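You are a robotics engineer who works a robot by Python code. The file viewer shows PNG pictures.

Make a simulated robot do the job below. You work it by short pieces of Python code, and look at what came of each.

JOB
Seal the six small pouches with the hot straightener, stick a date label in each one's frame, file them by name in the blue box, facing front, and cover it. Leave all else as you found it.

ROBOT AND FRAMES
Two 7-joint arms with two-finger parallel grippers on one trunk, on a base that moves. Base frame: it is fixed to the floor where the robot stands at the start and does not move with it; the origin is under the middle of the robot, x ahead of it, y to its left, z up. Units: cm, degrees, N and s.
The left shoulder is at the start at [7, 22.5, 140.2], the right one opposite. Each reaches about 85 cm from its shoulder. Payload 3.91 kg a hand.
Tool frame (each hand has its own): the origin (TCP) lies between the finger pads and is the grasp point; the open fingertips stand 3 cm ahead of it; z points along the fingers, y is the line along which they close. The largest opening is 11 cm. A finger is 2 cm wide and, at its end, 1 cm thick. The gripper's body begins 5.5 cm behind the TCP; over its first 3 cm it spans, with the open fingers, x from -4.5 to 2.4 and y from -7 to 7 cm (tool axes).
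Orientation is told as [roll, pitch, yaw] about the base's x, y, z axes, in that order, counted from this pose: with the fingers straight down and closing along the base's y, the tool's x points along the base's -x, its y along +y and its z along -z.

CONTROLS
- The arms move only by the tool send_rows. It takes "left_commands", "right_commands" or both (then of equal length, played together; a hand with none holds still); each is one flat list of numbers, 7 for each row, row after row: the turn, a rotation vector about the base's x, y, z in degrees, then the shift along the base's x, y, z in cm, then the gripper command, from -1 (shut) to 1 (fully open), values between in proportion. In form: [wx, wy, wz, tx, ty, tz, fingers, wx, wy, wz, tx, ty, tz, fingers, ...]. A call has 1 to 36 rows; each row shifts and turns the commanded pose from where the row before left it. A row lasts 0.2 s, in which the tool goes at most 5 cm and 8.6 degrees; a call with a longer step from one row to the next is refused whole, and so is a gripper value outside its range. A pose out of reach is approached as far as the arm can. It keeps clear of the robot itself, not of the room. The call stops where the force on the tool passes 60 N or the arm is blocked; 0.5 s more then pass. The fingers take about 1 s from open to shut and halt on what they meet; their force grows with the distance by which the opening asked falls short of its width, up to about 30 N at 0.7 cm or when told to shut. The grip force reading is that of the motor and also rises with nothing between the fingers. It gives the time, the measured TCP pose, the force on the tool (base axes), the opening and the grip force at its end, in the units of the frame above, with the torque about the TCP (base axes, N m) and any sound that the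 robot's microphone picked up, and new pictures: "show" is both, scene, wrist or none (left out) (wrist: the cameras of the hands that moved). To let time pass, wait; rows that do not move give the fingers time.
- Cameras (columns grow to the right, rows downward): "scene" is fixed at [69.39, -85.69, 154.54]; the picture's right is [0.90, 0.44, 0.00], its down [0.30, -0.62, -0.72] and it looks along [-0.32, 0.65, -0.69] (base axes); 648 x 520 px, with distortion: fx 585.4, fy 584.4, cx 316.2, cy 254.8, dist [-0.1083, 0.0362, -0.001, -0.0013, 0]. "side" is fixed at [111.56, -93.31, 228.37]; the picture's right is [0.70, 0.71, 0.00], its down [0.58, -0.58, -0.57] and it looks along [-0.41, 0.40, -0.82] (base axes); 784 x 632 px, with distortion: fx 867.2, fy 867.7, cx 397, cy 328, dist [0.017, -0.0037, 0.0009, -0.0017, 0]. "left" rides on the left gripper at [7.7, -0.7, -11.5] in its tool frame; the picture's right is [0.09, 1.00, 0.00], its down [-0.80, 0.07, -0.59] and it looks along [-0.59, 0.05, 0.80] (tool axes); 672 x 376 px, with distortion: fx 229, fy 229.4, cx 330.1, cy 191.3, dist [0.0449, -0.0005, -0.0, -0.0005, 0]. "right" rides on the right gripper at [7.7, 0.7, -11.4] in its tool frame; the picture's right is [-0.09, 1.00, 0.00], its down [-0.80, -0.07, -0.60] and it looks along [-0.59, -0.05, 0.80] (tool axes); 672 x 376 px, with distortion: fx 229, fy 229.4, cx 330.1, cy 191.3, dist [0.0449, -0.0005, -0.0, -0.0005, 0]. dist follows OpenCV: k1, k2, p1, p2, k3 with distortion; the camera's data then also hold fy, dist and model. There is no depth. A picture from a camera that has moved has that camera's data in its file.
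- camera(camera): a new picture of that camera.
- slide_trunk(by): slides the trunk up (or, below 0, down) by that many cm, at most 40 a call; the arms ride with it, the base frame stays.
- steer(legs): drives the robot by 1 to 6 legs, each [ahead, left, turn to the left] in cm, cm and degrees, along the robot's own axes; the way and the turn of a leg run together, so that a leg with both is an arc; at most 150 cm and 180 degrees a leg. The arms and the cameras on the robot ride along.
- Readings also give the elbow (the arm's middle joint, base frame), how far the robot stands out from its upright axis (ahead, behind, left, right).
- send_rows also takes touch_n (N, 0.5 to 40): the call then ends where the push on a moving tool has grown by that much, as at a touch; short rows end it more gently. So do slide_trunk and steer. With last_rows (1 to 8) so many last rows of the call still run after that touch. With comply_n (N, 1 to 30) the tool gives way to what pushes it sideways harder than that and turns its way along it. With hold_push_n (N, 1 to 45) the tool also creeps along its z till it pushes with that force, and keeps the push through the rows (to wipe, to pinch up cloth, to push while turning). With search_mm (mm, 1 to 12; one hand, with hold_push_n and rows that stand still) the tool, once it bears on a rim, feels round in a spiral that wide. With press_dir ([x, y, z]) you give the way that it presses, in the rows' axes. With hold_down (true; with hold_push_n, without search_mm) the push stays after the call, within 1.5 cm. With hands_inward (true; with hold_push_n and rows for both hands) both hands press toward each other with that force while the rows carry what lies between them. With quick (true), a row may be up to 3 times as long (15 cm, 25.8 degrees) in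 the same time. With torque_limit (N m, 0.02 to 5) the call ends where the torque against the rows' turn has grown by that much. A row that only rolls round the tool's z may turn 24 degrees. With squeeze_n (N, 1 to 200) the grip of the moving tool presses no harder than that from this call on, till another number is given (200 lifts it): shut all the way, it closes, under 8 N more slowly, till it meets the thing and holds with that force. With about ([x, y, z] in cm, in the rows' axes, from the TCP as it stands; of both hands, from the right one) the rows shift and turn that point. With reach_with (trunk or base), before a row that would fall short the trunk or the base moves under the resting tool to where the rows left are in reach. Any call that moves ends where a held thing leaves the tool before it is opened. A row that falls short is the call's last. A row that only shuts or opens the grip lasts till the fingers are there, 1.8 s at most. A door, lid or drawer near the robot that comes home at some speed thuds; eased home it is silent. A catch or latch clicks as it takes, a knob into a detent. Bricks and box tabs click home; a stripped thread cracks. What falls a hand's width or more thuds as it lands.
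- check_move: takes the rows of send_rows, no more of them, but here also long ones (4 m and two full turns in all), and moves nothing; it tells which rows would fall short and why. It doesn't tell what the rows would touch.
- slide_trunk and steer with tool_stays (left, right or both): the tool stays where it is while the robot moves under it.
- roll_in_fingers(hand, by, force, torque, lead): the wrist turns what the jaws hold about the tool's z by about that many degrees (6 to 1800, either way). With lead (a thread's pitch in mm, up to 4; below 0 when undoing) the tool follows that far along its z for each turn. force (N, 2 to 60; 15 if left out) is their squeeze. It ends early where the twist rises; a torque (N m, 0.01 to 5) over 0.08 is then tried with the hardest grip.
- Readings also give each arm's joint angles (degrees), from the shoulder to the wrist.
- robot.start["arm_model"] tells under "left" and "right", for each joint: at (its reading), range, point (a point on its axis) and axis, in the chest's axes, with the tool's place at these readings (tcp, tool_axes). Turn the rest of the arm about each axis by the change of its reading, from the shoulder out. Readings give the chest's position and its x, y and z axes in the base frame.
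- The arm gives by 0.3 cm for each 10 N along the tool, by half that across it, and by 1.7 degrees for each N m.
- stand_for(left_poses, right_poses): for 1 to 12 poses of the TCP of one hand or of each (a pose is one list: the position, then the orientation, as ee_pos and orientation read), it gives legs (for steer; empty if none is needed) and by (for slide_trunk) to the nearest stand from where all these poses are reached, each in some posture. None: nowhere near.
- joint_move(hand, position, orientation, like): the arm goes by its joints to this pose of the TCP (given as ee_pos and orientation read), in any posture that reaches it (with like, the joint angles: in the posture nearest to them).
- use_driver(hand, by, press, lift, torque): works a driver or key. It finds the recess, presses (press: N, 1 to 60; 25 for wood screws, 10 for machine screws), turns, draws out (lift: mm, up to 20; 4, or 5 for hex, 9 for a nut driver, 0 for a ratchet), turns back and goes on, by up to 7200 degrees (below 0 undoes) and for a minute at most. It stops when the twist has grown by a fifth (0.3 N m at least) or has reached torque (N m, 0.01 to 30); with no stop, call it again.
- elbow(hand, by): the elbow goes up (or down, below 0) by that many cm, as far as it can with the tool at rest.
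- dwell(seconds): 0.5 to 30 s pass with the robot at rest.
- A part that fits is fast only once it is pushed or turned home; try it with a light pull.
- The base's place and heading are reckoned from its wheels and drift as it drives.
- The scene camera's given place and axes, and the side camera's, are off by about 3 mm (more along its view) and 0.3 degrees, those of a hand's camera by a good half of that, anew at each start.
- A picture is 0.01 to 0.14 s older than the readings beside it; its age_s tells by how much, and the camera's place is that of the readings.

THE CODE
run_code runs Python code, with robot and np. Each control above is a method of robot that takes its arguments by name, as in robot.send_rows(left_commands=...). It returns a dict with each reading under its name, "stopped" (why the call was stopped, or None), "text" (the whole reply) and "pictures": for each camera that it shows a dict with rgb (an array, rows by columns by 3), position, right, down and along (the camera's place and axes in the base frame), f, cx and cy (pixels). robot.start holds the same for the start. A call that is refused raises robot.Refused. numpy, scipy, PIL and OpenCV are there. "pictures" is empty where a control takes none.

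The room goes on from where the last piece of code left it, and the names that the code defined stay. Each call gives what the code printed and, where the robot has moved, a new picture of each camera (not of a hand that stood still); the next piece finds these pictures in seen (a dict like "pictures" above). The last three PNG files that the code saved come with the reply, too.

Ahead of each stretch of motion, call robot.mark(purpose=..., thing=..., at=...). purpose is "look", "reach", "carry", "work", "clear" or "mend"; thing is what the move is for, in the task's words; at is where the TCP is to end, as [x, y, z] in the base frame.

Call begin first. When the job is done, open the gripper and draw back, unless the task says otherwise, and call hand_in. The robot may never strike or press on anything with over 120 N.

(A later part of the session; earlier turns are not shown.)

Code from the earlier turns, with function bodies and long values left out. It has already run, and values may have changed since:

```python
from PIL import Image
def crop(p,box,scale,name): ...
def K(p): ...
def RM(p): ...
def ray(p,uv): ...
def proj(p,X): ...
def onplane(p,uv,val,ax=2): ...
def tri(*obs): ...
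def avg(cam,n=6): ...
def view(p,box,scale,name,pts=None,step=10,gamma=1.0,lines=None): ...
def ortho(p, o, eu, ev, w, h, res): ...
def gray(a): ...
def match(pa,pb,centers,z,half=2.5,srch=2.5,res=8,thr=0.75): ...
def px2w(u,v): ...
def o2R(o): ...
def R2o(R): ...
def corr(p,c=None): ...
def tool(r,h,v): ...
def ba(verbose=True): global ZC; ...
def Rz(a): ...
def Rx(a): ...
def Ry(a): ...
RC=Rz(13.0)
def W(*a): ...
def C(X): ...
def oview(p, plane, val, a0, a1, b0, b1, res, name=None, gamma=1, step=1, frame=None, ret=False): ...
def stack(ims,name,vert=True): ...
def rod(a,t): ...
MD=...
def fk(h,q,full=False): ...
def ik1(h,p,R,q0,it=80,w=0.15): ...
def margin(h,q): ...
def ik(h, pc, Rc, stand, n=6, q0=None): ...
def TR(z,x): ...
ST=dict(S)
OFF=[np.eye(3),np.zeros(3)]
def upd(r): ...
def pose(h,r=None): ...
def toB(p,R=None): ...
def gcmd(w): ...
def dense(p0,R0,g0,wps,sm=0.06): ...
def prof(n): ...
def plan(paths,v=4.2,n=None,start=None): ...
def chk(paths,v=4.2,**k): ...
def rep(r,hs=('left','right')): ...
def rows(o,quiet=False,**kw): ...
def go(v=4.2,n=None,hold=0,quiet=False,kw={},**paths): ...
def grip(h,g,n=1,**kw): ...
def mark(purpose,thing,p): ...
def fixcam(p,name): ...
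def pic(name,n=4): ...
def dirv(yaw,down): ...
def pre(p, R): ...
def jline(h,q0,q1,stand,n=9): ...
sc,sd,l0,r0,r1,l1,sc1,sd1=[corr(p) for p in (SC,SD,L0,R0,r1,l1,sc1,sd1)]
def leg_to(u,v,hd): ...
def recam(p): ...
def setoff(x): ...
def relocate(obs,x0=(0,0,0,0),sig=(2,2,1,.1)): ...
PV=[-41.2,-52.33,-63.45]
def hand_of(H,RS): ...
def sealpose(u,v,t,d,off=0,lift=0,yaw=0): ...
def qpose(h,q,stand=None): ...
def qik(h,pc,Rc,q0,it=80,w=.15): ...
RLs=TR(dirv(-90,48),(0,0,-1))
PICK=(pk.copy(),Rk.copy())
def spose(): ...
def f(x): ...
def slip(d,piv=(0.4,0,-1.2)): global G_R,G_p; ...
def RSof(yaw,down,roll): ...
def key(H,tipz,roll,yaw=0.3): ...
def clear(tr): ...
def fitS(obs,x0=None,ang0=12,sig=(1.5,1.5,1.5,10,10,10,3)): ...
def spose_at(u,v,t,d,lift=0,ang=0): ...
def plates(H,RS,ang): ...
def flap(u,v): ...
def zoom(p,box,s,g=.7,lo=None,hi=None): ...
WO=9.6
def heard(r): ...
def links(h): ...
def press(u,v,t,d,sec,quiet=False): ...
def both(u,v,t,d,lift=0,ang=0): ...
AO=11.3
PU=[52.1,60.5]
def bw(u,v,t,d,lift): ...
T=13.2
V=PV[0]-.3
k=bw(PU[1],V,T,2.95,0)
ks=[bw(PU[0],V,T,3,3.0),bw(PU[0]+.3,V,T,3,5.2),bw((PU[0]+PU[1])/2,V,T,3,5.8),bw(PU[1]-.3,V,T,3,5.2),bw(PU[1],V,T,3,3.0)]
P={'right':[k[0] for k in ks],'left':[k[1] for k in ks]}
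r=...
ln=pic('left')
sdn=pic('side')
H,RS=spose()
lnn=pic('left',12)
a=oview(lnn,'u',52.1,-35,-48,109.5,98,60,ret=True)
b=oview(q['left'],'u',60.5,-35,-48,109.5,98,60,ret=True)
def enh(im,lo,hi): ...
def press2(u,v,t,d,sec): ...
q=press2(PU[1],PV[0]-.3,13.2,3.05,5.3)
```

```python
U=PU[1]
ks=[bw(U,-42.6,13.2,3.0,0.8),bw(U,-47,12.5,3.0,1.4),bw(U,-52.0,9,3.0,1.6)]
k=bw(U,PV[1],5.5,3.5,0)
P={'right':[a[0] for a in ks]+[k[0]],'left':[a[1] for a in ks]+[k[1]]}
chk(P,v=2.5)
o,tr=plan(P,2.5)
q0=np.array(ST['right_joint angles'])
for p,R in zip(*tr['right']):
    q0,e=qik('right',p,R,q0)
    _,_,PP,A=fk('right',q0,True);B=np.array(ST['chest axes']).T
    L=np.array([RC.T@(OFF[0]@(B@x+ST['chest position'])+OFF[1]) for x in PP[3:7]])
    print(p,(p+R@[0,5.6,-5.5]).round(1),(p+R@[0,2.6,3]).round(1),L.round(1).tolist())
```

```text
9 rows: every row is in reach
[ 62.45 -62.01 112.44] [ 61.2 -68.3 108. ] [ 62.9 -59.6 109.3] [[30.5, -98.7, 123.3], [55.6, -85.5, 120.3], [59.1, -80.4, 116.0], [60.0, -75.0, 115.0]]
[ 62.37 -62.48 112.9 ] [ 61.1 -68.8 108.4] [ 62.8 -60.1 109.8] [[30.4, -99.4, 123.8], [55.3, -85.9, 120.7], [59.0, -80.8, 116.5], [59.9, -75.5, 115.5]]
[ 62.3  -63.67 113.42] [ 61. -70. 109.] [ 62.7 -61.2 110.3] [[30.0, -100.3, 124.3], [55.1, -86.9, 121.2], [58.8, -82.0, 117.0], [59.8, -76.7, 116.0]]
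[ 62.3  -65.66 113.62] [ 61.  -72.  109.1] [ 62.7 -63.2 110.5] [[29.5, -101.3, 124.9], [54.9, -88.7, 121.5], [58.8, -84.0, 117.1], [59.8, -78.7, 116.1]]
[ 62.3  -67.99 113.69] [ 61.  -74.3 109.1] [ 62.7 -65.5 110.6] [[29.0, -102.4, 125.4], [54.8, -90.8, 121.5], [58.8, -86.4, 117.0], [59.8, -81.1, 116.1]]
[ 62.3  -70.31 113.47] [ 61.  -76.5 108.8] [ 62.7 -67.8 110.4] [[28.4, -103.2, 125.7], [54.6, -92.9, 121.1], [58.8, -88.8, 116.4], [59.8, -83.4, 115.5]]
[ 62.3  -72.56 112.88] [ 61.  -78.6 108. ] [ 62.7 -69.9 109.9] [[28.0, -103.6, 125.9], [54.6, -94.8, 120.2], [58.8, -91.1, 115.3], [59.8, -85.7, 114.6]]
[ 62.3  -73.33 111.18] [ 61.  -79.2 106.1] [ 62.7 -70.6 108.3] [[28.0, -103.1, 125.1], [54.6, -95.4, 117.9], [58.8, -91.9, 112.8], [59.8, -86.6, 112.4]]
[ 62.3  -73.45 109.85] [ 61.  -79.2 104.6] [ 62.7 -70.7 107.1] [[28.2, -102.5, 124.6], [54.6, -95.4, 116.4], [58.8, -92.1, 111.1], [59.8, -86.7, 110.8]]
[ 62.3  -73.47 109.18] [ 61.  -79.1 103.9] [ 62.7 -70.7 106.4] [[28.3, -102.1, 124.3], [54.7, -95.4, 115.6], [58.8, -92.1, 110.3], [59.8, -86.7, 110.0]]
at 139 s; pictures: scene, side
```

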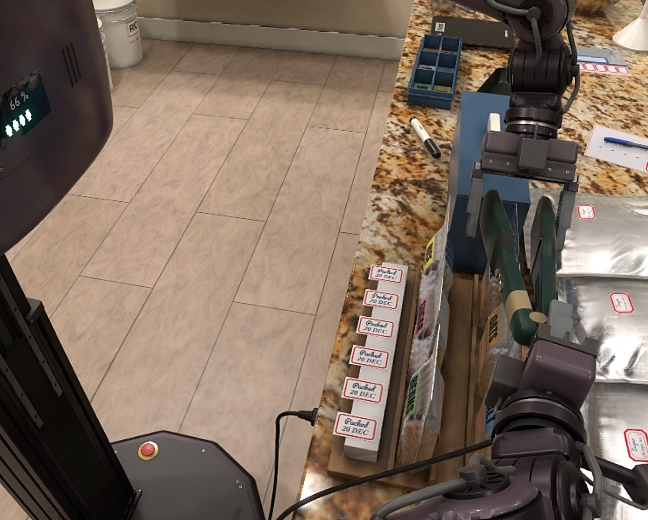

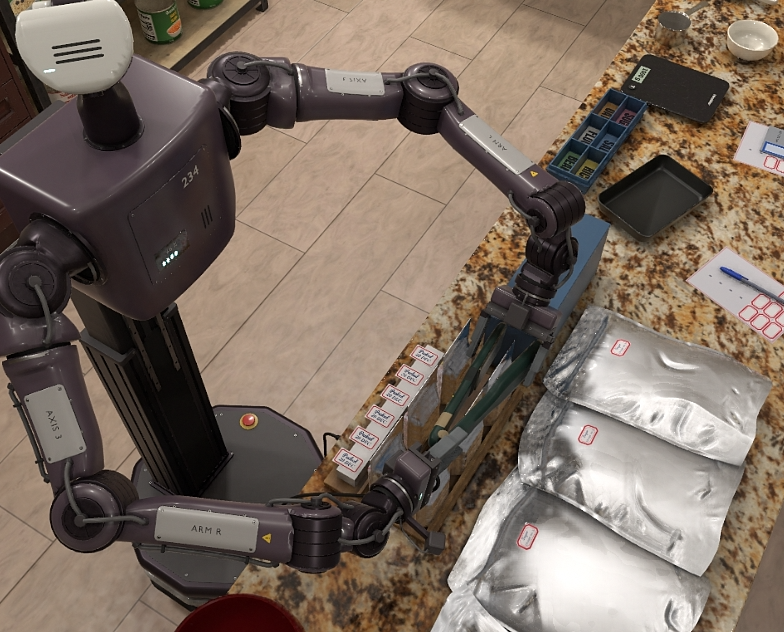

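```python
mark('carry','hot straightener to the OATS pouch',k[0][0])
r=go(v=2.6,right=[a[0] for a in ks],left=[a[1] for a in ks],quiet=True)
if not r['stopped']: r=go(right=[k[0]],left=[k[1]],n=4,kw=dict(touch_n=4))
H,RS=spose();print(H,H+RS@Ry(-AO/2)@[20.2,0,0])
ln=pic('left')
view(ln,(160,0,500,260),2.8,'a.png',lines=plates(H,RS,AO)+[flap(PU[1],PV[1])])
if not r['stopped']:
    mark('work','seal the OATS pouch',k[1][0])
    q=press2(PU[1]-.05,PV[1],5.5,3.6,5.3)
    view(q['left'],(110,0,500,260),2.5,'b.png',lines=[flap(PU[1],PV[1])])
    sdn=pic('side',8);view(sdn,(360,280,560,540),3.8,'c.png')
```

```text
right p [ 62.24 -73.47 109.18] z [ 0.18  0.98 -0.06] x [ 0.98 -0.19 -0.05] w 3.03 gf 28.1 F [-0.08  0.53 -3.2 ] M [-0.57  0.03 -0.01] q [ 46.  39. -56.  61. -42.  52. -60.]
left p [ 60.34 -51.01 107.53] z [ 0.   -0.67 -0.74] x [-0.    0.74 -0.67] w 9.57 gf 0.1 F [-0.19  0.04  0.3 ] M [ 0.01 -0.02 -0.03] q [ 71.  37. -79.  69. -63.  23.  31.]
time: 143.4 | left joints allow a turn about the tool's z of: [250.0, -150.0] | right joints allow a turn about the tool's z of: [260.0, -200.0] | stopped: None
[ 60.45 -72.43 108.8 ] [ 60.49 -52.33 106.86]
left p [ 60.65 -50.8  107.52] z [-0.   -0.66 -0.75] x [ 0.    0.75 -0.66] w 3.97 gf 29.3 F [0.73 2.29 2.3 ] M [-0.04 -0.   -0.02] q [ 71.  37. -79.  68. -63.  23.  30.]
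right p [ 62.39 -73.46 109.05] z [ 0.08  0.99 -0.06] x [ 0.99 -0.09 -0.05] w 3.03 gf 27.4 F [-2.06 -2.71 -4.4 ] M [-0.46  0.08  0.23] q [ 54.  36. -67.  52. -45.  62. -63.]
time: 146.0 | left joints allow a turn about the tool's z of: [240.0, -150.0] | right joints allow a turn about the tool's z of: [270.0, -210.0] | heard: click | stopped: None
held 3.97 29.2 [] [0.6  1.71 2.6 ] [-1.15 -2.3  -3.7 ]
centre [ 60.55 -52.5  106.77]
open [] 151.8 3.03
at 152 s; pictures: scene, right, left, side, a.png, b.png, c.png
```

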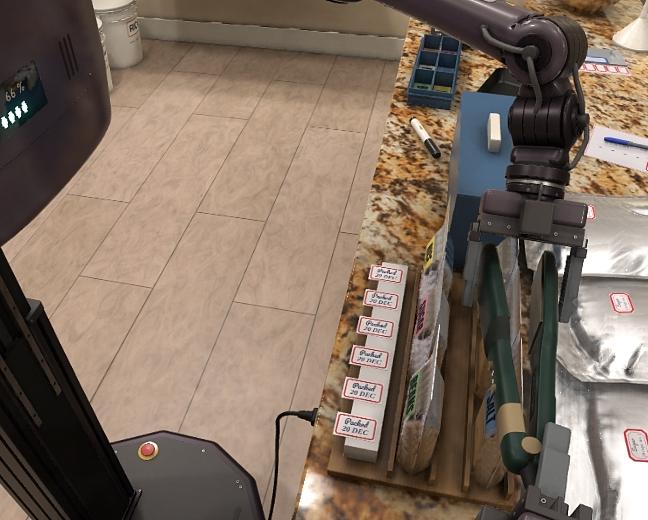

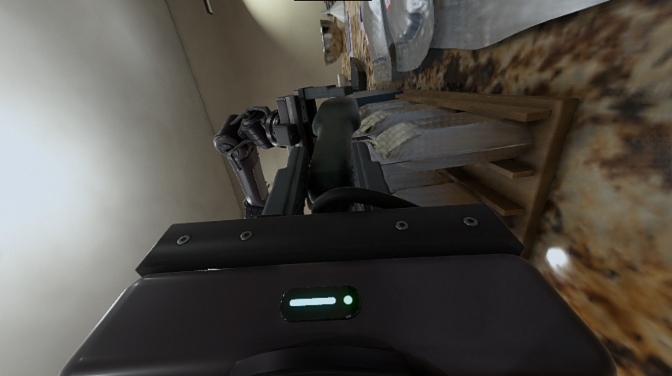

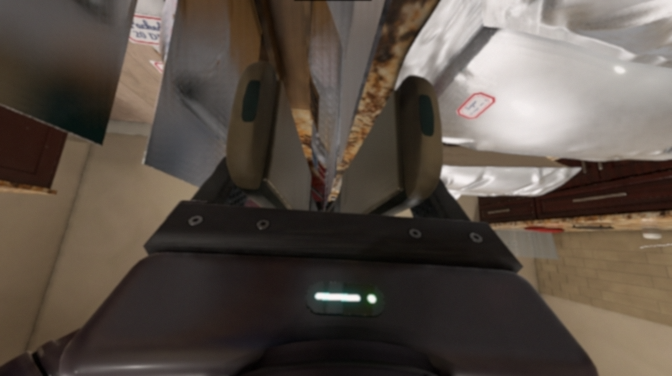

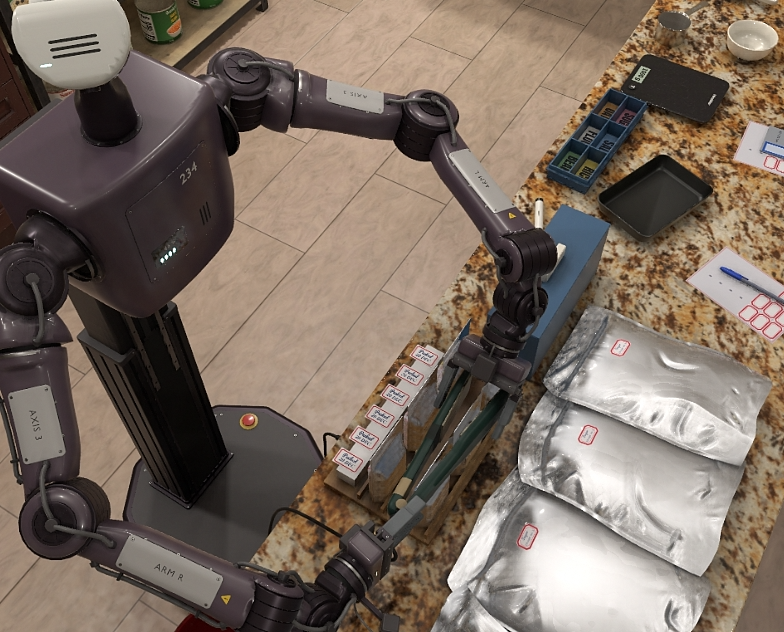

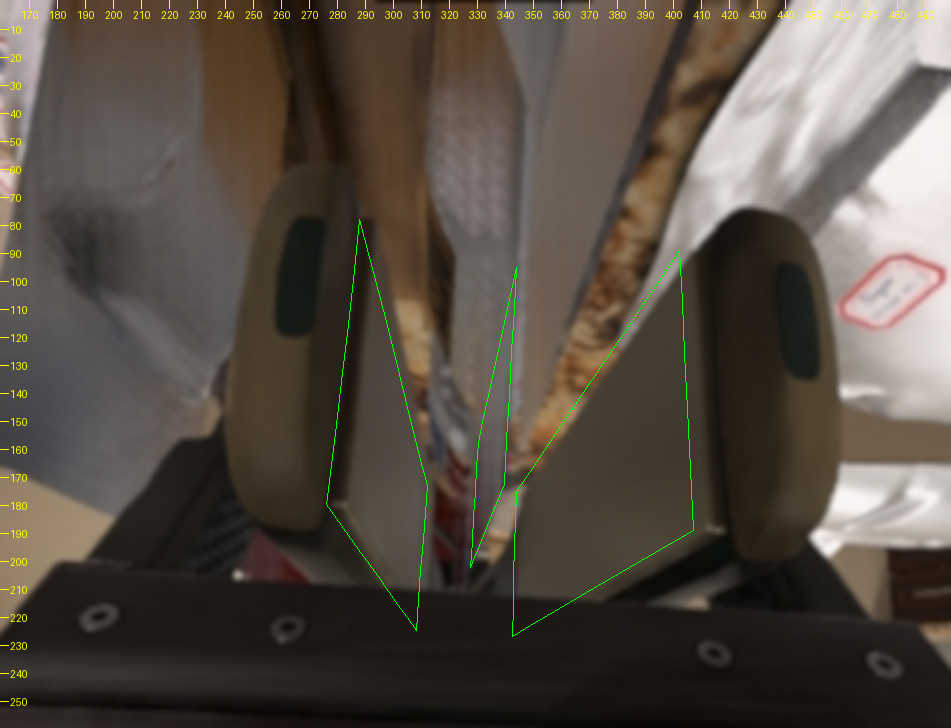

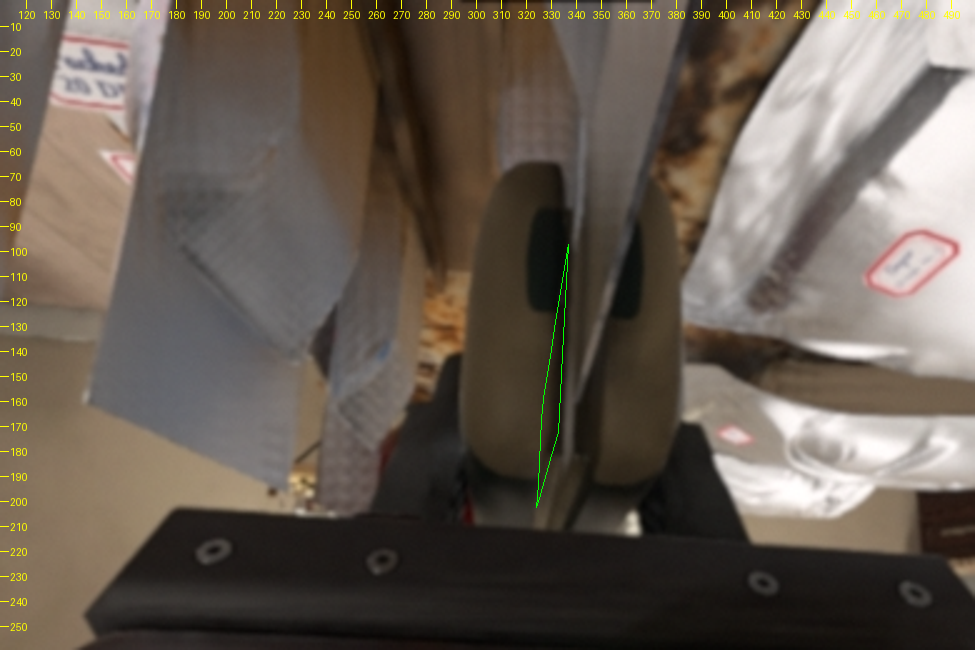

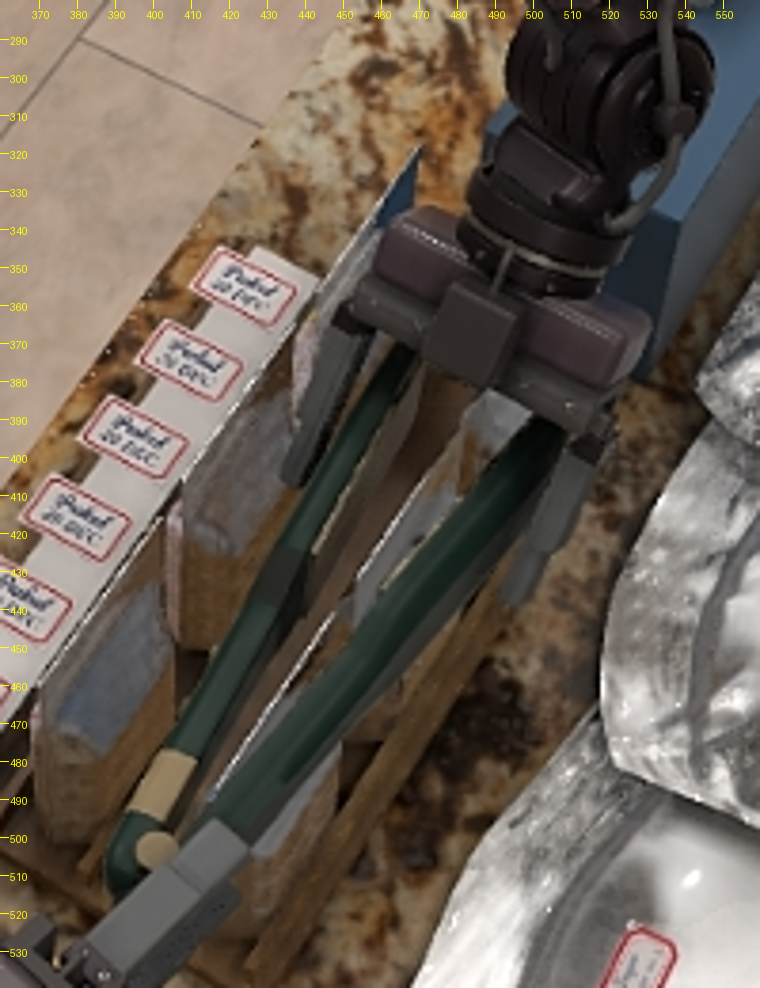

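```python
ks=[bw(PU[1],PV[1]-.1,6.5,3.3,3.0),bw(PU[1]-.3,PV[1]-.6,8,3.1,5.2),bw(56.3,-58,9.5,3.1,5.8),bw(PU[0]+.3,PV[2]+.5,10,3.1,5.2),bw(PU[0],PV[2],10,3.1,3.0)]
k=bw(PU[0],PV[2],10,3.15,0)
P={'right':[a[0] for a in ks]+[k[0]],'left':[a[1] for a in ks]+[k[1]]}
r=chk(P,v=3)
o,tr=plan(P,3)
q0=np.array(ST['right_joint angles'])
for p,R in zip(*tr['right']):
    q0,e=qik('right',p,R,q0)
    _,_,PP,A=fk('right',q0,True);B=np.array(ST['chest axes']).T
    L=np.array([RC.T@(OFF[0]@(B@x+ST['chest position'])+OFF[1]) for x in PP[3:7]])
    print(p,(p+R@[0,5.6,-5.5]).round(1),L.round(1).tolist()[1:],q0.round())
```

```text
11 rows: every row is in reach
[ 62.35 -73.47 109.1 ] [ 61.1 -79.2 103.9] [[55.2, -95.5, 115.9], [58.9, -92.1, 110.3], [59.9, -86.7, 110.0]] [ 48.  39. -61.  60. -38.  55. -58.]
[ 62.35 -73.48 109.94] [ 61.1 -79.2 104.7] [[55.0, -95.5, 116.6], [58.9, -92.1, 111.2], [59.9, -86.7, 110.8]] [ 48.  40. -61.  62. -36.  54. -55.]
[ 62.32 -73.5  111.63] [ 61.  -79.3 106.4] [[54.7, -95.6, 118.2], [58.9, -92.1, 113.0], [59.9, -86.7, 112.6]] [ 48.  42. -61.  66. -36.  53. -53.]
[ 62.22 -73.62 114.15] [ 60.9 -79.4 109.1] [[54.4, -95.9, 120.7], [58.8, -92.2, 115.8], [59.8, -86.8, 115.3]] [ 49.  45. -59.  70. -36.  50. -49.]
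[ 61.27 -74.89 116.27] [ 60.  -80.8 111.3] [[53.3, -97.1, 123.1], [57.8, -93.5, 118.3], [58.8, -88.1, 117.7]] [ 49.  50. -58.  76. -36.  49. -46.]
[ 59.48 -77.17 116.76] [ 58.2 -83.2 111.9] [[51.4, -99.2, 123.8], [56.0, -95.7, 119.0], [57.0, -90.3, 118.4]] [ 47.  55. -57.  81. -35.  50. -45.]
[ 57.65 -79.48 116.87] [ 56.4 -85.5 112. ] [[49.5, -101.3, 124.2], [54.2, -98.0, 119.3], [55.2, -92.6, 118.6]] [ 44.  60. -55.  84. -34.  52. -45.]
[ 55.79 -81.78 116.78] [ 54.5 -87.8 112. ] [[47.6, -103.3, 124.2], [52.3, -100.3, 119.3], [53.3, -94.9, 118.6]] [ 41.  64. -54.  87. -33.  54. -45.]
[ 54.1  -84.   116.22] [ 52.8 -90.1 111.4] [[45.9, -105.1, 123.9], [50.6, -102.5, 118.8], [51.6, -97.1, 118.1]] [ 38.  68. -53.  88. -32.  56. -46.]
[ 53.9  -84.34 113.74] [ 52.6 -90.4 108.9] [[45.9, -105.4, 121.7], [50.4, -102.8, 116.3], [51.4, -97.5, 115.6]] [ 37.  66. -54.  85. -33.  58. -49.]
[ 53.9  -84.34 112.05] [ 52.6 -90.4 107.3] [[46.1, -105.3, 120.2], [50.4, -102.8, 114.6], [51.4, -97.5, 113.9]] [ 37.  65. -56.  83. -33.  58. -52.]
[ 53.9  -84.34 111.21] [ 52.6 -90.4 106.4] [[46.2, -105.3, 119.5], [50.4, -102.8, 113.8], [51.4, -97.5, 113.0]] [ 37.  64. -56.  81. -33.  58. -53.]
at 152 s; pictures: scene, side
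```

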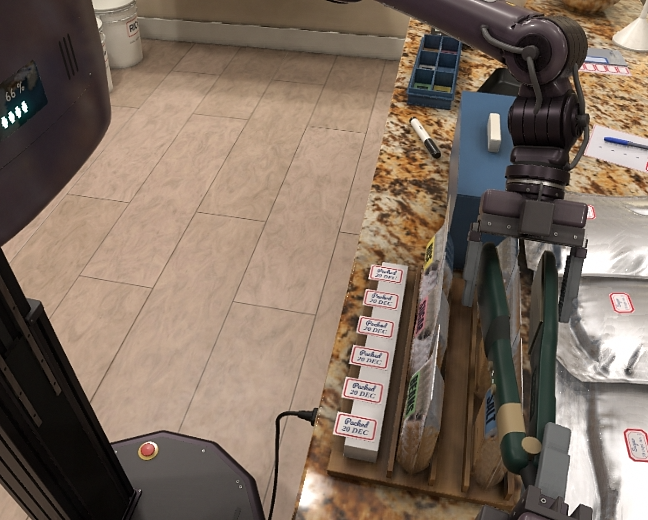

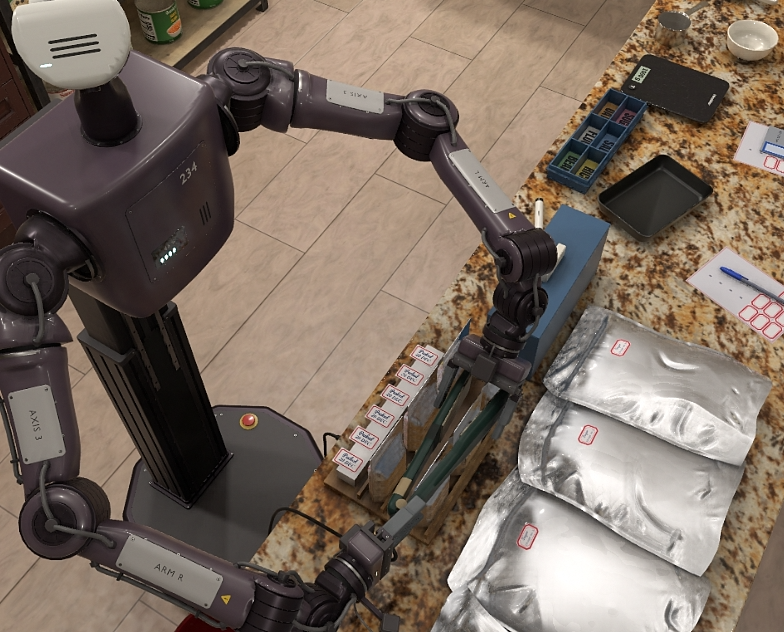

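```python
mark('carry','hot straightener to the BEANS pouch',k[0][0])
r=go(v=3,right=[a[0] for a in ks],left=[a[1] for a in ks],quiet=True)
if not r['stopped']: r=go(right=[k[0]],left=[k[1]],n=4,kw=dict(touch_n=4))
H,RS=spose();print(H,H+RS@Ry(-AO/2)@[20.2,0,0])
ln=pic('left',8)
view(ln,(160,0,672,260),1.9,'a.png',lines=plates(H,RS,AO)+[flap(PU[0],PV[2])])
oview(ln,'u',60.5,-46,-70,109.5,98,40,'b.png')
sdn=pic('side',8);view(sdn,(360,300,560,560),3.8,'c.png')
```

```text
right p [ 53.81 -84.44 111.2 ] z [ 0.18  0.97 -0.14] x [ 0.98 -0.19 -0.02] w 3.03 gf 27.7 F [ 0.41  0.01 -4.1 ] M [-0.58 -0.03 -0.02] q [ 32.  61. -46.  81. -44.  56. -60.]
left p [ 52.09 -61.99 107.95] z [ 0.   -0.67 -0.74] x [-0.01  0.74 -0.67] w 9.57 gf 0.0 F [-0.1  -1.31 -0.3 ] M [ 0.01 -0.01 -0.01] q [ 65.  36. -77.  92. -56.   7.  49.]
time: 157.2 | left joints allow a turn about the tool's z of: [250.0, -140.0] | right joints allow a turn about the tool's z of: [250.0, -180.0] | stopped: None
[ 52.01 -83.45 110.72] [ 52.   -63.56 107.17]
at 157 s; pictures: scene, right, left, side, a.png, b.png, c.png
```

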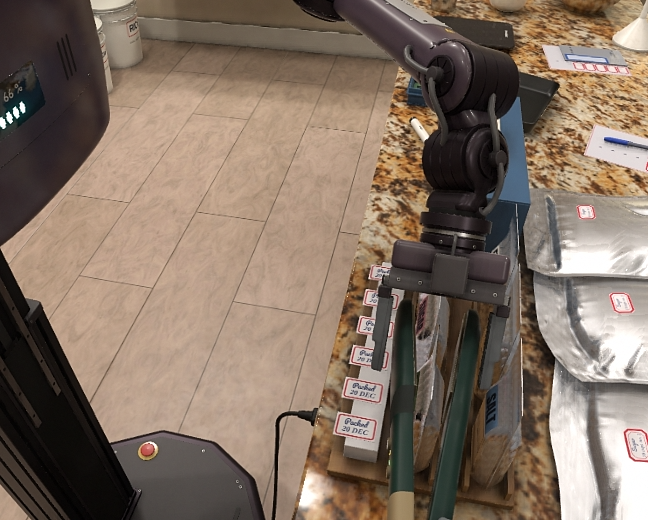

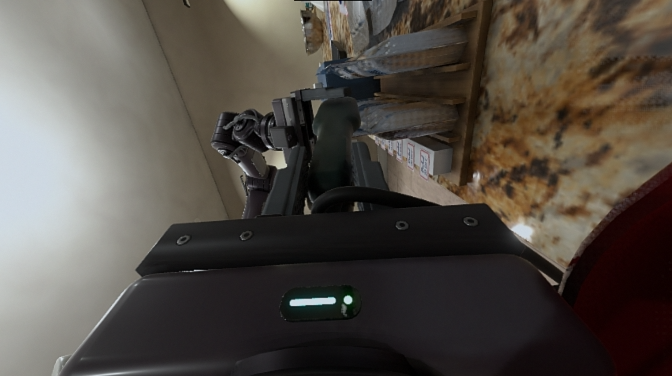

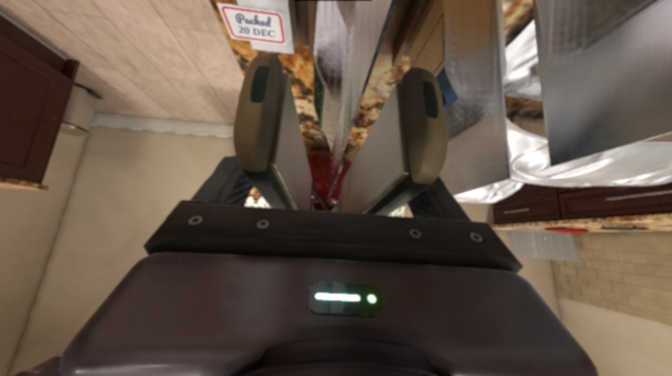

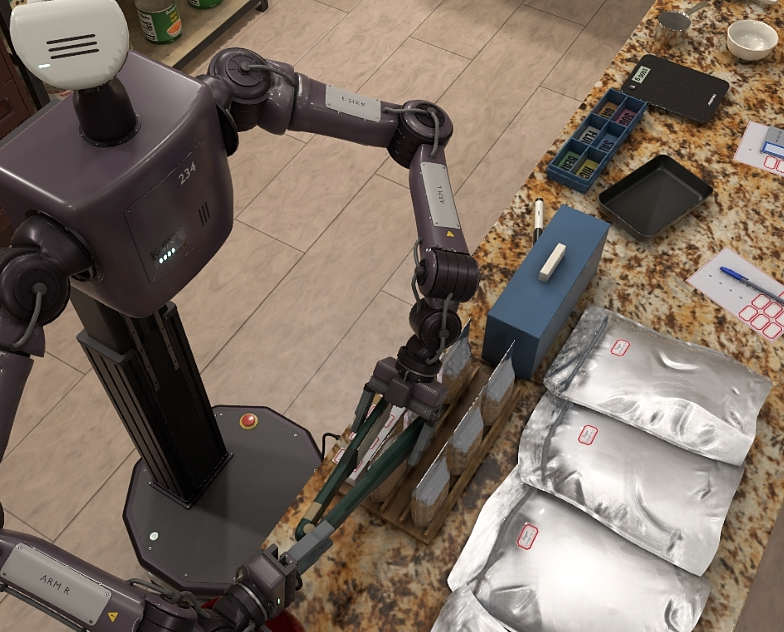

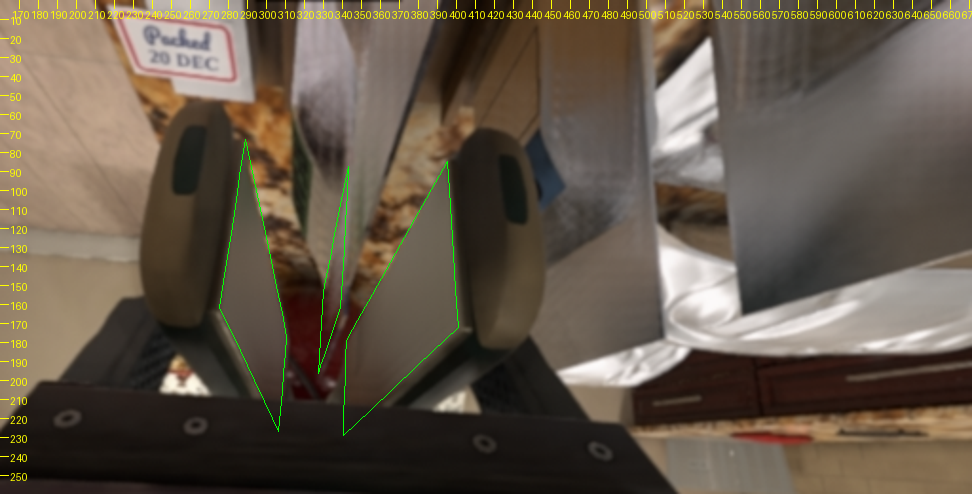

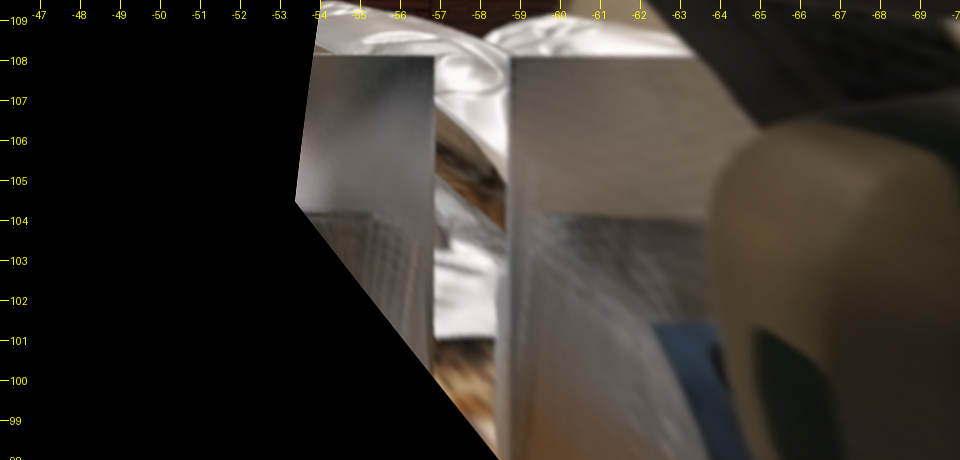

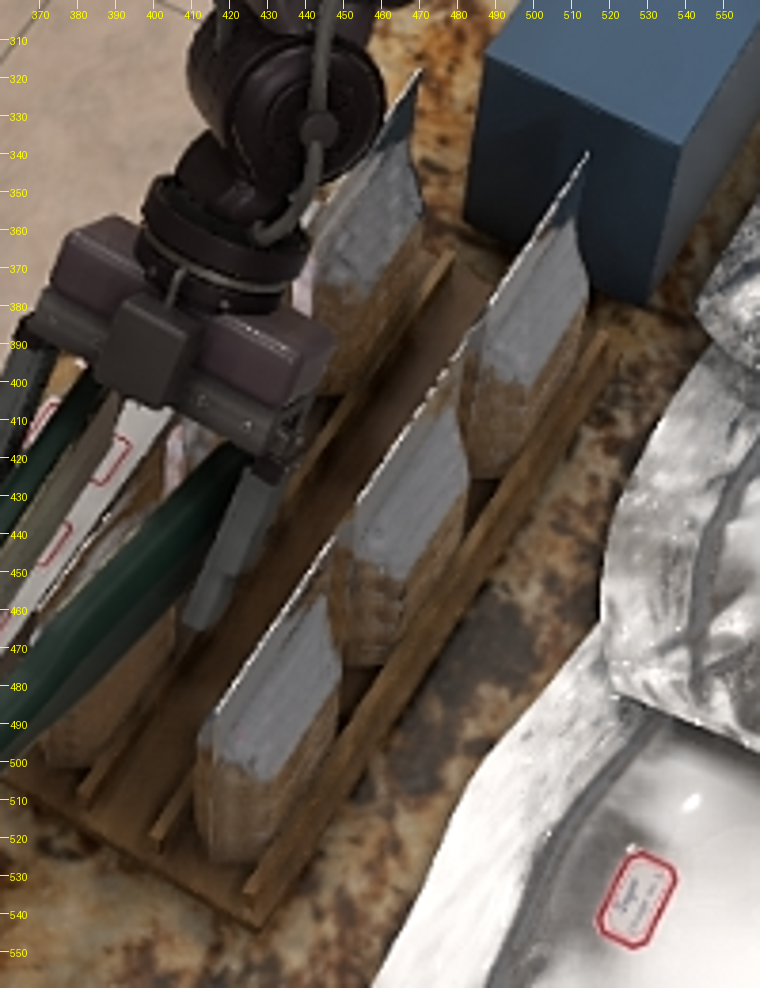

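```python
mark('work','seal the BEANS pouch',k[1][0])
q=press2(PU[0],PV[2],10,3.2,5.3)
view(q['left'],(110,0,560,260),2.2,'b.png',lines=[flap(PU[0],PV[2])])
ln=pic('left');scn=pic('scene');sdn=pic('side')
H,RS=spose();print(H,RS)
view(ln,(230,20,460,220),4.2,'a.png',lines=plates(H,RS,AO)+[flap(PU[0],PV[2])])
view(sdn,(270,390,450,570),5,'c.png',pts=[W(H+RS@[0,-1.65,0])],lines=plates(H,RS,AO))
print(PICK)
```

```text
left p [ 52.31 -61.82 108.11] z [ 0.01 -0.67 -0.75] x [-0.    0.75 -0.67] w 3.99 gf 29.8 F [-0.96  3.4   0.6 ] M [ 0.   -0.04  0.  ] q [ 65.  36. -77.  92. -56.   7.  49.]
right p [ 54.04 -84.3  111.17] z [ 0.09  0.99 -0.14] x [ 0.99 -0.1  -0.05] w 3.03 gf 28.1 F [-1.17 -3.73 -3.2 ] M [-0.54 -0.04  0.  ] q [ 43.  59. -57.  74. -51.  61. -66.]
time: 158.9 | left joints allow a turn about the tool's z of: [250.0, -140.0] | right joints allow a turn about the tool's z of: [260.0, -190.0] | heard: click | stopped: None
held 4.01 29.5 [] [-0.16  3.32  0.2 ] [-0.73 -4.04 -3.  ]
centre [ 52.26 -63.57 107.24]
open [] 164.6 3.03
[ 52.22 -83.31 110.72] [[ 0.1  -0.01 -1.  ]
 [ 0.98 -0.18  0.1 ]
 [-0.18 -0.98 -0.01]]
(array([ 36.78, -77.29,  91.76]), array([[-0.14, -0.  ,  0.99],
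       [ 0.  ,  1.  ,  0.  ],
       [-0.99,  0.  , -0.14]]))
at 165 s; pictures: scene, side, b.png, a.png, c.png
```

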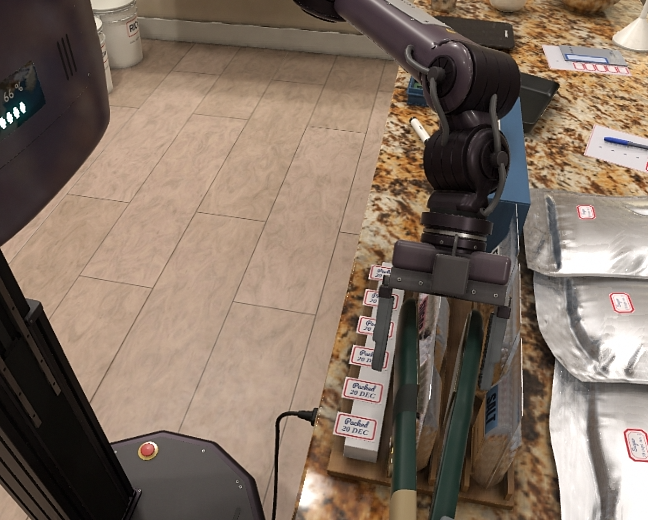

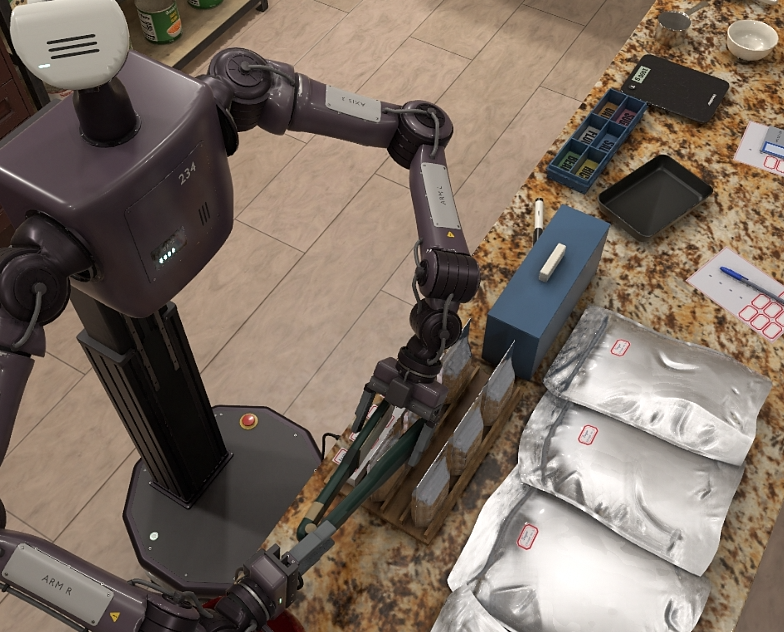

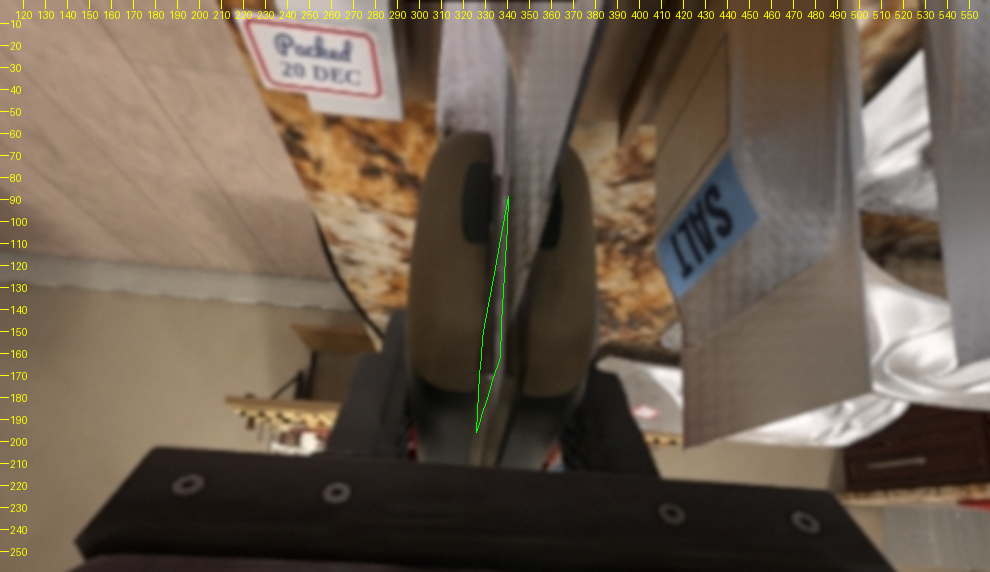

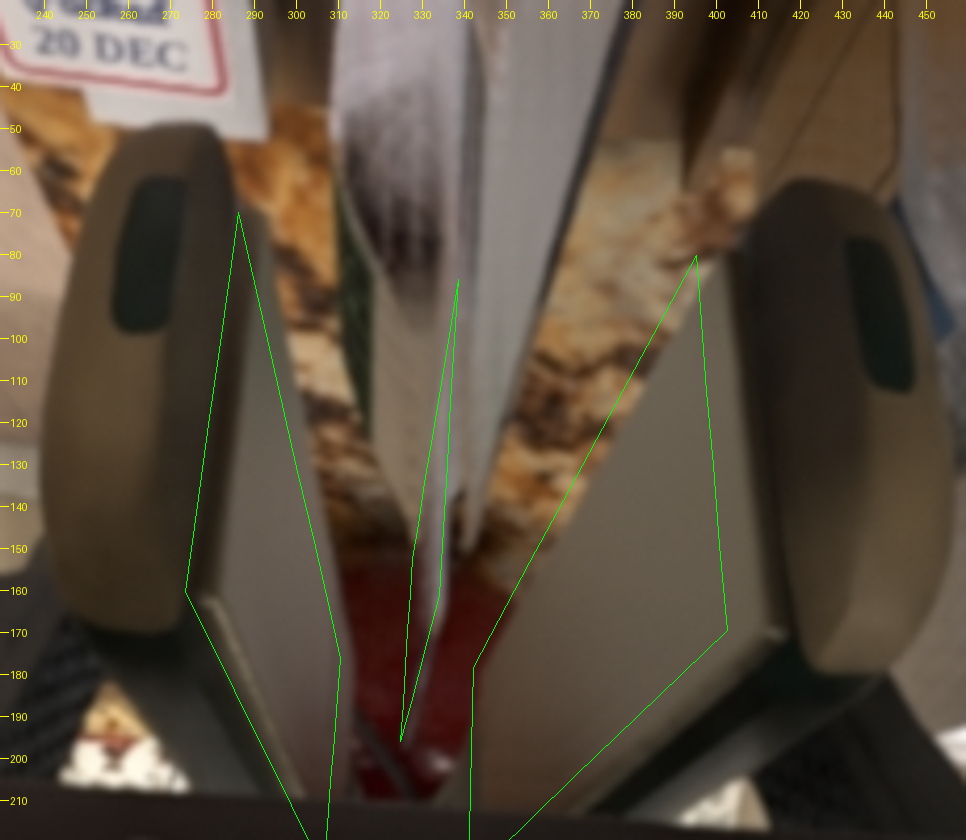

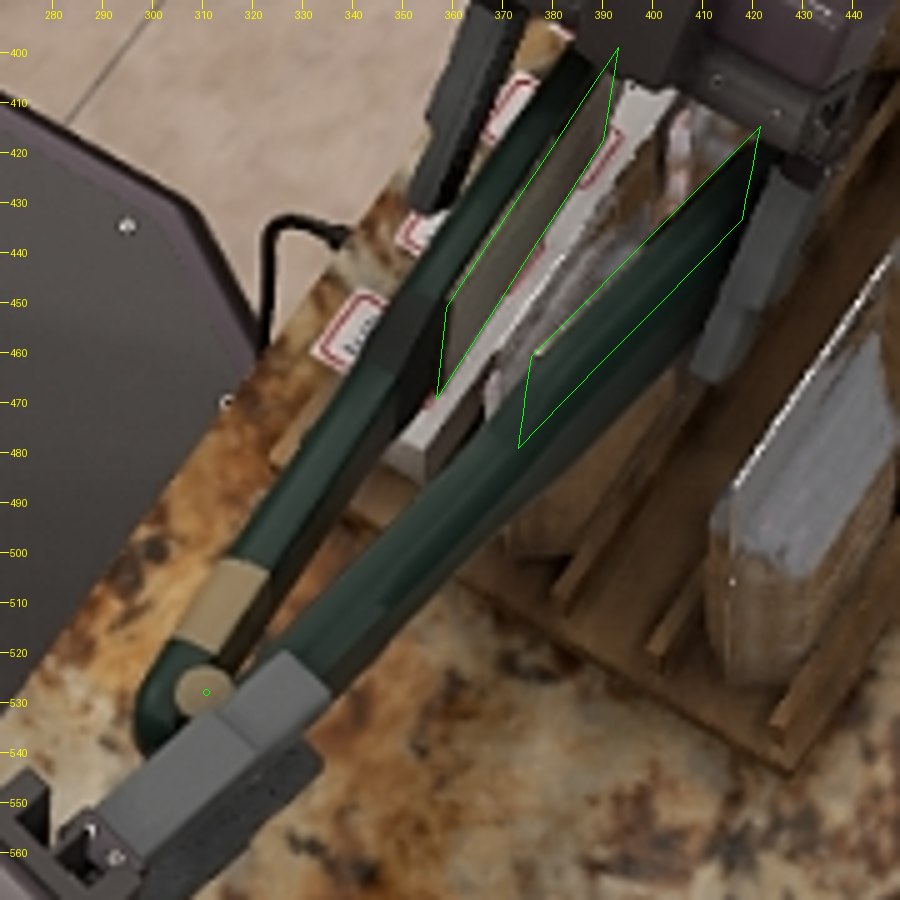

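```python
print({k:v for k,v in ST.items() if not k.startswith(('left_','right_'))})
sdn=pic('side',12);scn=pic('scene',12)
view(sdn,(535,75,665,205),7.5,'a.png',gamma=.7)
view(sc,(390,20,480,120),9,'b.png',gamma=.7)
for h in ('left',):
    print(MD[h])
```

```text
, 'pictures': {'scene': {'position': array([ 69.39, -85.69, 154.54]), 'right': array([0.9 , 0.44, 0.  ]), 'down': array([ 0.3 , -0.62, -0.72]), 'along': array([-0.32,  0.65, -0.69]), 'f': 585.4, 'cx': 316.2, 'cy': 254.8, 'fy': 584.4, 'dist': array([-0.11,  0.04, -0.  , -0.  ,  0.  ]), 'model': 'radial', 'age_s': 0.042, 'rgb': array([[[140, 124, 101],
        [121, 104,  80],
        [122, 105,  82],
        ...,
        [ 97,  83,  63],
        [195, 182, 163],
        [200, 187, 169]],

       [[126, 114,  96],
        [128, 113,  92],
        [121, 104,  82],
        ...,
        [133, 118,  99],
        [207, 193, 174],
        [196, 183, 165]],

       [[ 87,  78,  65],
        [141, 127, 109],
        [121, 104,  82],
        ...,
        [163, 149, 130],
        [210, 197, 178],
        [191, 178, 160]],

       ...,

       [[180, 153, 131],
        [184, 156, 134],
        [187, 158, 137],
        ...,
        [255, 255, 255],
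        [255, 255, 255],
        [255, 255, 255]],

       [[181, 153, 131],
        [185, 157, 135],
        [187, 158, 136],
        ...,
        [255, 255, 255],
        [255, 255, 255],
        [255, 255, 255]],

       [[185, 157, 135],
        [186, 158, 136],
        [184, 156, 134],
        ...,
        [255, 255, 255],
        [255, 255, 255],
        [255, 254, 255]]], shape=(520, 648, 3), dtype=uint8)}, 'right': {'position': array([ 28.13, -40.76, 121.43]), 'right': array([0.09, 1.  , 0.  ]), 'down': array([ 0.8 , -0.07,  0.59]), 'along': array([ 0.59, -0.05, -0.8 ]), 'f': 229.0, 'cx': 330.1, 'cy': 191.3, 'fy': 229.4, 'dist': array([ 0.04, -0.  , -0.  , -0.  ,  0.  ]), 'model': 'radial', 'age_s': 0.026, 'rgb': array([[[128, 116, 103],
        [126, 116, 102],
        [125, 116, 102],
        ...,
        [ 34,  29,  24],
        [ 34,  28,  24],
        [ 36,  30,  26]],

       [[128, 115, 102],
        [127, 116, 102],
        [127, 116, 102],
        ...,
        [ 36,  30,  26],
        [ 36,  30,  26],
        [ 36,  30,  27]],

       [[130, 118, 104],
        [126, 115, 101],
        [126, 116, 102],
        ...,
        [ 37,  31,  26],
        [ 38,  32,  27],
        [ 38,  33,  28]],

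       ...,

       [[147, 129,  92],
        [147, 128,  92],
        [148, 129,  92],
        ...,
        [ 48,  37,  34],
        [ 41,  29,  27],
        [ 27,  15,  13]],

       [[149, 131,  95],
        [149, 131,  94],
        [148, 129,  92],
        ...,
        [ 27,  16,  14],
        [ 29,  19,  16],
        [ 18,   7,   4]],

       [[151, 133,  96],
        [151, 132,  95],
        [152, 133,  96],
        ...,
        [ 22,  11,   8],
        [ 24,  13,  10],
        [ 20,   9,   6]]], shape=(376, 672, 3), dtype=uint8)}, 'left': {'position': array([ 36.61,  -2.28, 117.37]), 'right': array([-0.09,  1.  ,  0.  ]), 'down': array([0.8 , 0.07, 0.59]), 'along': array([ 0.59,  0.05, -0.8 ]), 'f': 229.0, 'cx': 330.1, 'cy': 191.3, 'fy': 229.4, 'dist': array([ 0.04, -0.  , -0.  , -0.  ,  0.  ]), 'model': 'radial', 'age_s': 0.054, 'rgb': array([[[170, 145, 127],
        [171, 145, 127],
        [171, 144, 126],
        ...,
        [183, 138,  81],
        [176, 129,  73],
        [168, 118,  65]],

       [[169, 145, 126],
        [169, 143, 125],
        [170, 144, 125],
        ...,
        [180, 134,  78],
        [172, 124,  70],
        [163, 114,  62]],

       [[169, 144, 125],
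        [167, 142, 123],
        [168, 143, 124],
        ...,
        [174, 128,  74],
        [163, 116,  65],
        [152, 104,  56]],

       ...,

       [[170, 166, 163],
        [174, 168, 164],
        [166, 159, 153],
        ...,
        [ 65,  53,  38],
        [ 66,  53,  39],
        [ 65,  52,  38]],

       [[204, 199, 197],
        [206, 199, 196],
        [188, 180, 175],
        ...,
        [ 65,  53,  38],
        [ 65,  53,  38],
        [ 64,  52,  38]],

       [[228, 223, 220],
        [227, 221, 218],
        [204, 197, 192],
        ...,
        [ 64,  52,  37],
        [ 65,  53,  38],
        [ 65,  52,  38]]], shape=(376, 672, 3), dtype=uint8)}, 'side': {'position': array([111.56, -93.31, 228.37]), 'right': array([0.7 , 0.71, 0.  ]), 'down': array([ 0.58, -0.58, -0.57]), 'along': array([-0.41,  0.4 , -0.82]), 'f': 867.2, 'cx': 397.0, 'cy': 328.0, 'fy': 867.7, 'dist': array([ 0.02, -0.  ,  0.  , -0.  ,  0.  ]), 'model': 'radial', 'age_s': 0.029, 'rgb': array([[[ 37,  33,  28],
        [ 33,  29,  24],
        [ 35,  29,  25],
        ...,
        [177, 124,  67],
        [170, 117,  58],
        [167, 113,  54]],

       [[ 36,  32,  27],
        [ 35,  31,  26],
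        [ 35,  30,  26],
        ...,
        [170, 116,  61],
        [164, 110,  53],
        [177, 122,  65]],

       [[ 36,  33,  28],
        [ 35,  31,  26],
        [ 36,  31,  27],
        ...,
        [178, 127,  73],
        [168, 114,  58],
        [177, 122,  65]],

       ...,

       [[165, 142, 122],
        [166, 143, 124],
        [157, 135, 117],
        ...,
        [111,  95,  83],
        [113,  97,  84],
        [112,  96,  82]],

       [[164, 141, 121],
        [161, 138, 120],
        [154, 133, 115],
        ...,
        [111,  96,  83],
        [112,  97,  83],
        [114,  98,  84]],

       [[160, 137, 119],
        [156, 133, 115],
        [153, 132, 114],
        ...,
        [110,  96,  82],
        [113,  97,  84],
        [112,  96,  83]]], shape=(632, 784, 3), dtype=uint8)}}, 'arm_model': {'left': {'at': [15.2, -6.99, -34.5, 98.04, 7.1, -114.51, 28.54], 'range': [[-66.0, 170.0], [-23.0, 147.0], [-147.0, 147.0], [2.0, 144.0], [-84.0, 84.0], [-115.0, 115.0], [-172.0, 172.0]], 'point': [[6.57, 15.8, 0.01], [6.57, 22.8, -0.01], [8.94, 21.68, -8.62], [16.02, 17.96, -28.14], [37.62, 2.21, -18.06], [43.59, -1.04, -14.91], [43.62, -1.06, -20.41]], 'axis': [[0.0, -1.0, 0.0021], [0.9642, 0.0006, 0.2652], [-0.2632, 0.1238, 0.9568], [-0.5727, -0.8181, -0.0517], [-0.3693, 0.2011, 0.9073], [-0.4778, -0.8784, 0.0002], [-0.0053, 0.0032, 1.0]], 'slides': [False, False, False, False, False, False, False], 'tcp': [43.7, -1.1, -33.91], 'tool_axes': [[-1.0, 0.0, -0.0053], [0.0001, 1.0, -0.0032], [0.0053, -0.0032, -1.0]]}, 'right': {'at': [-17.26, 117.16, -7.99, 119.51, -54.31, 10.05, 125.12], 'range': [[-66.0, 170.0], [-23.0, 147.0], [-147.0, 147.0], [2.0, 144.0], [-84.0, 84.0], [-115.0, 115.0], [-172.0, 172.0]], 'point': [[6.57, -15.2, 0.07], [6.57, -22.2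, 0.09], [7.78, -30.2, 4.03], [12.41, -48.99, 12.42], [34.24, -39.72, -3.52], [35.03, -40.82, -10.9], [35.06, -40.83, -16.4]], 'axis': [[0.0, -1.0, 0.0021], [-0.9559, 0.0006, 0.2938], [0.1341, -0.8888, 0.4382], [0.3917, 0.4538, 0.8004], [0.5651, -0.8052, 0.1799], [0.8182, 0.5749, 0.0026], [0.0052, -0.003, -1.0]], 'slides': [False, False, False, False, False, False, False], 'tcp': [35.13, -40.87, -29.9], 'tool_axes': [[-1.0, 0.0005, -0.0052], [0.0005, 1.0, -0.003], [0.0052, -0.003, -1.0]]}}, "left joints allow a turn about the tool's z of": [250.0, -140.0], "right joints allow a turn about the tool's z of": [250.0, -180.0], 'heard': 'click', 'stopped in row 4 (left hand)': 'the held thing left the tool; the commanded pose is now the measured one'}
{'at': array([  15.2 ,   -6.99,  -34.5 ,   98.04,    7.1 , -114.51,   28.54]), 'rng': array([[ -66.,  170.],
       [ -23.,  147.],
       [-147.,  147.],
       [   2.,  144.],
       [ -84.,   84.],
       [-115.,  115.],
       [-172.,  172.]]), 'pt': array([[  6.57,  15.8 ,   0.01],
       [  6.57,  22.8 ,  -0.01],
       [  8.94,  21.68,  -8.62],
       [ 16.02,  17.96, -28.14],
       [ 37.62,   2.21, -18.06],
       [ 43.59,  -1.04, -14.91],
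       [ 43.62,  -1.06, -20.41]]), 'ax': array([[ 0.  , -1.  ,  0.  ],
       [ 0.96,  0.  ,  0.27],
       [-0.26,  0.12,  0.96],
       [-0.57, -0.82, -0.05],
       [-0.37,  0.2 ,  0.91],
       [-0.48, -0.88,  0.  ],
       [-0.01,  0.  ,  1.  ]]), 'tcp': array([ 43.7 ,  -1.1 , -33.91]), 'R': array([[-1.  ,  0.  ,  0.01],
       [ 0.  ,  1.  , -0.  ],
       [-0.01, -0.  , -1.  ]])}
at 165 s; pictures: a.png, b.png
```

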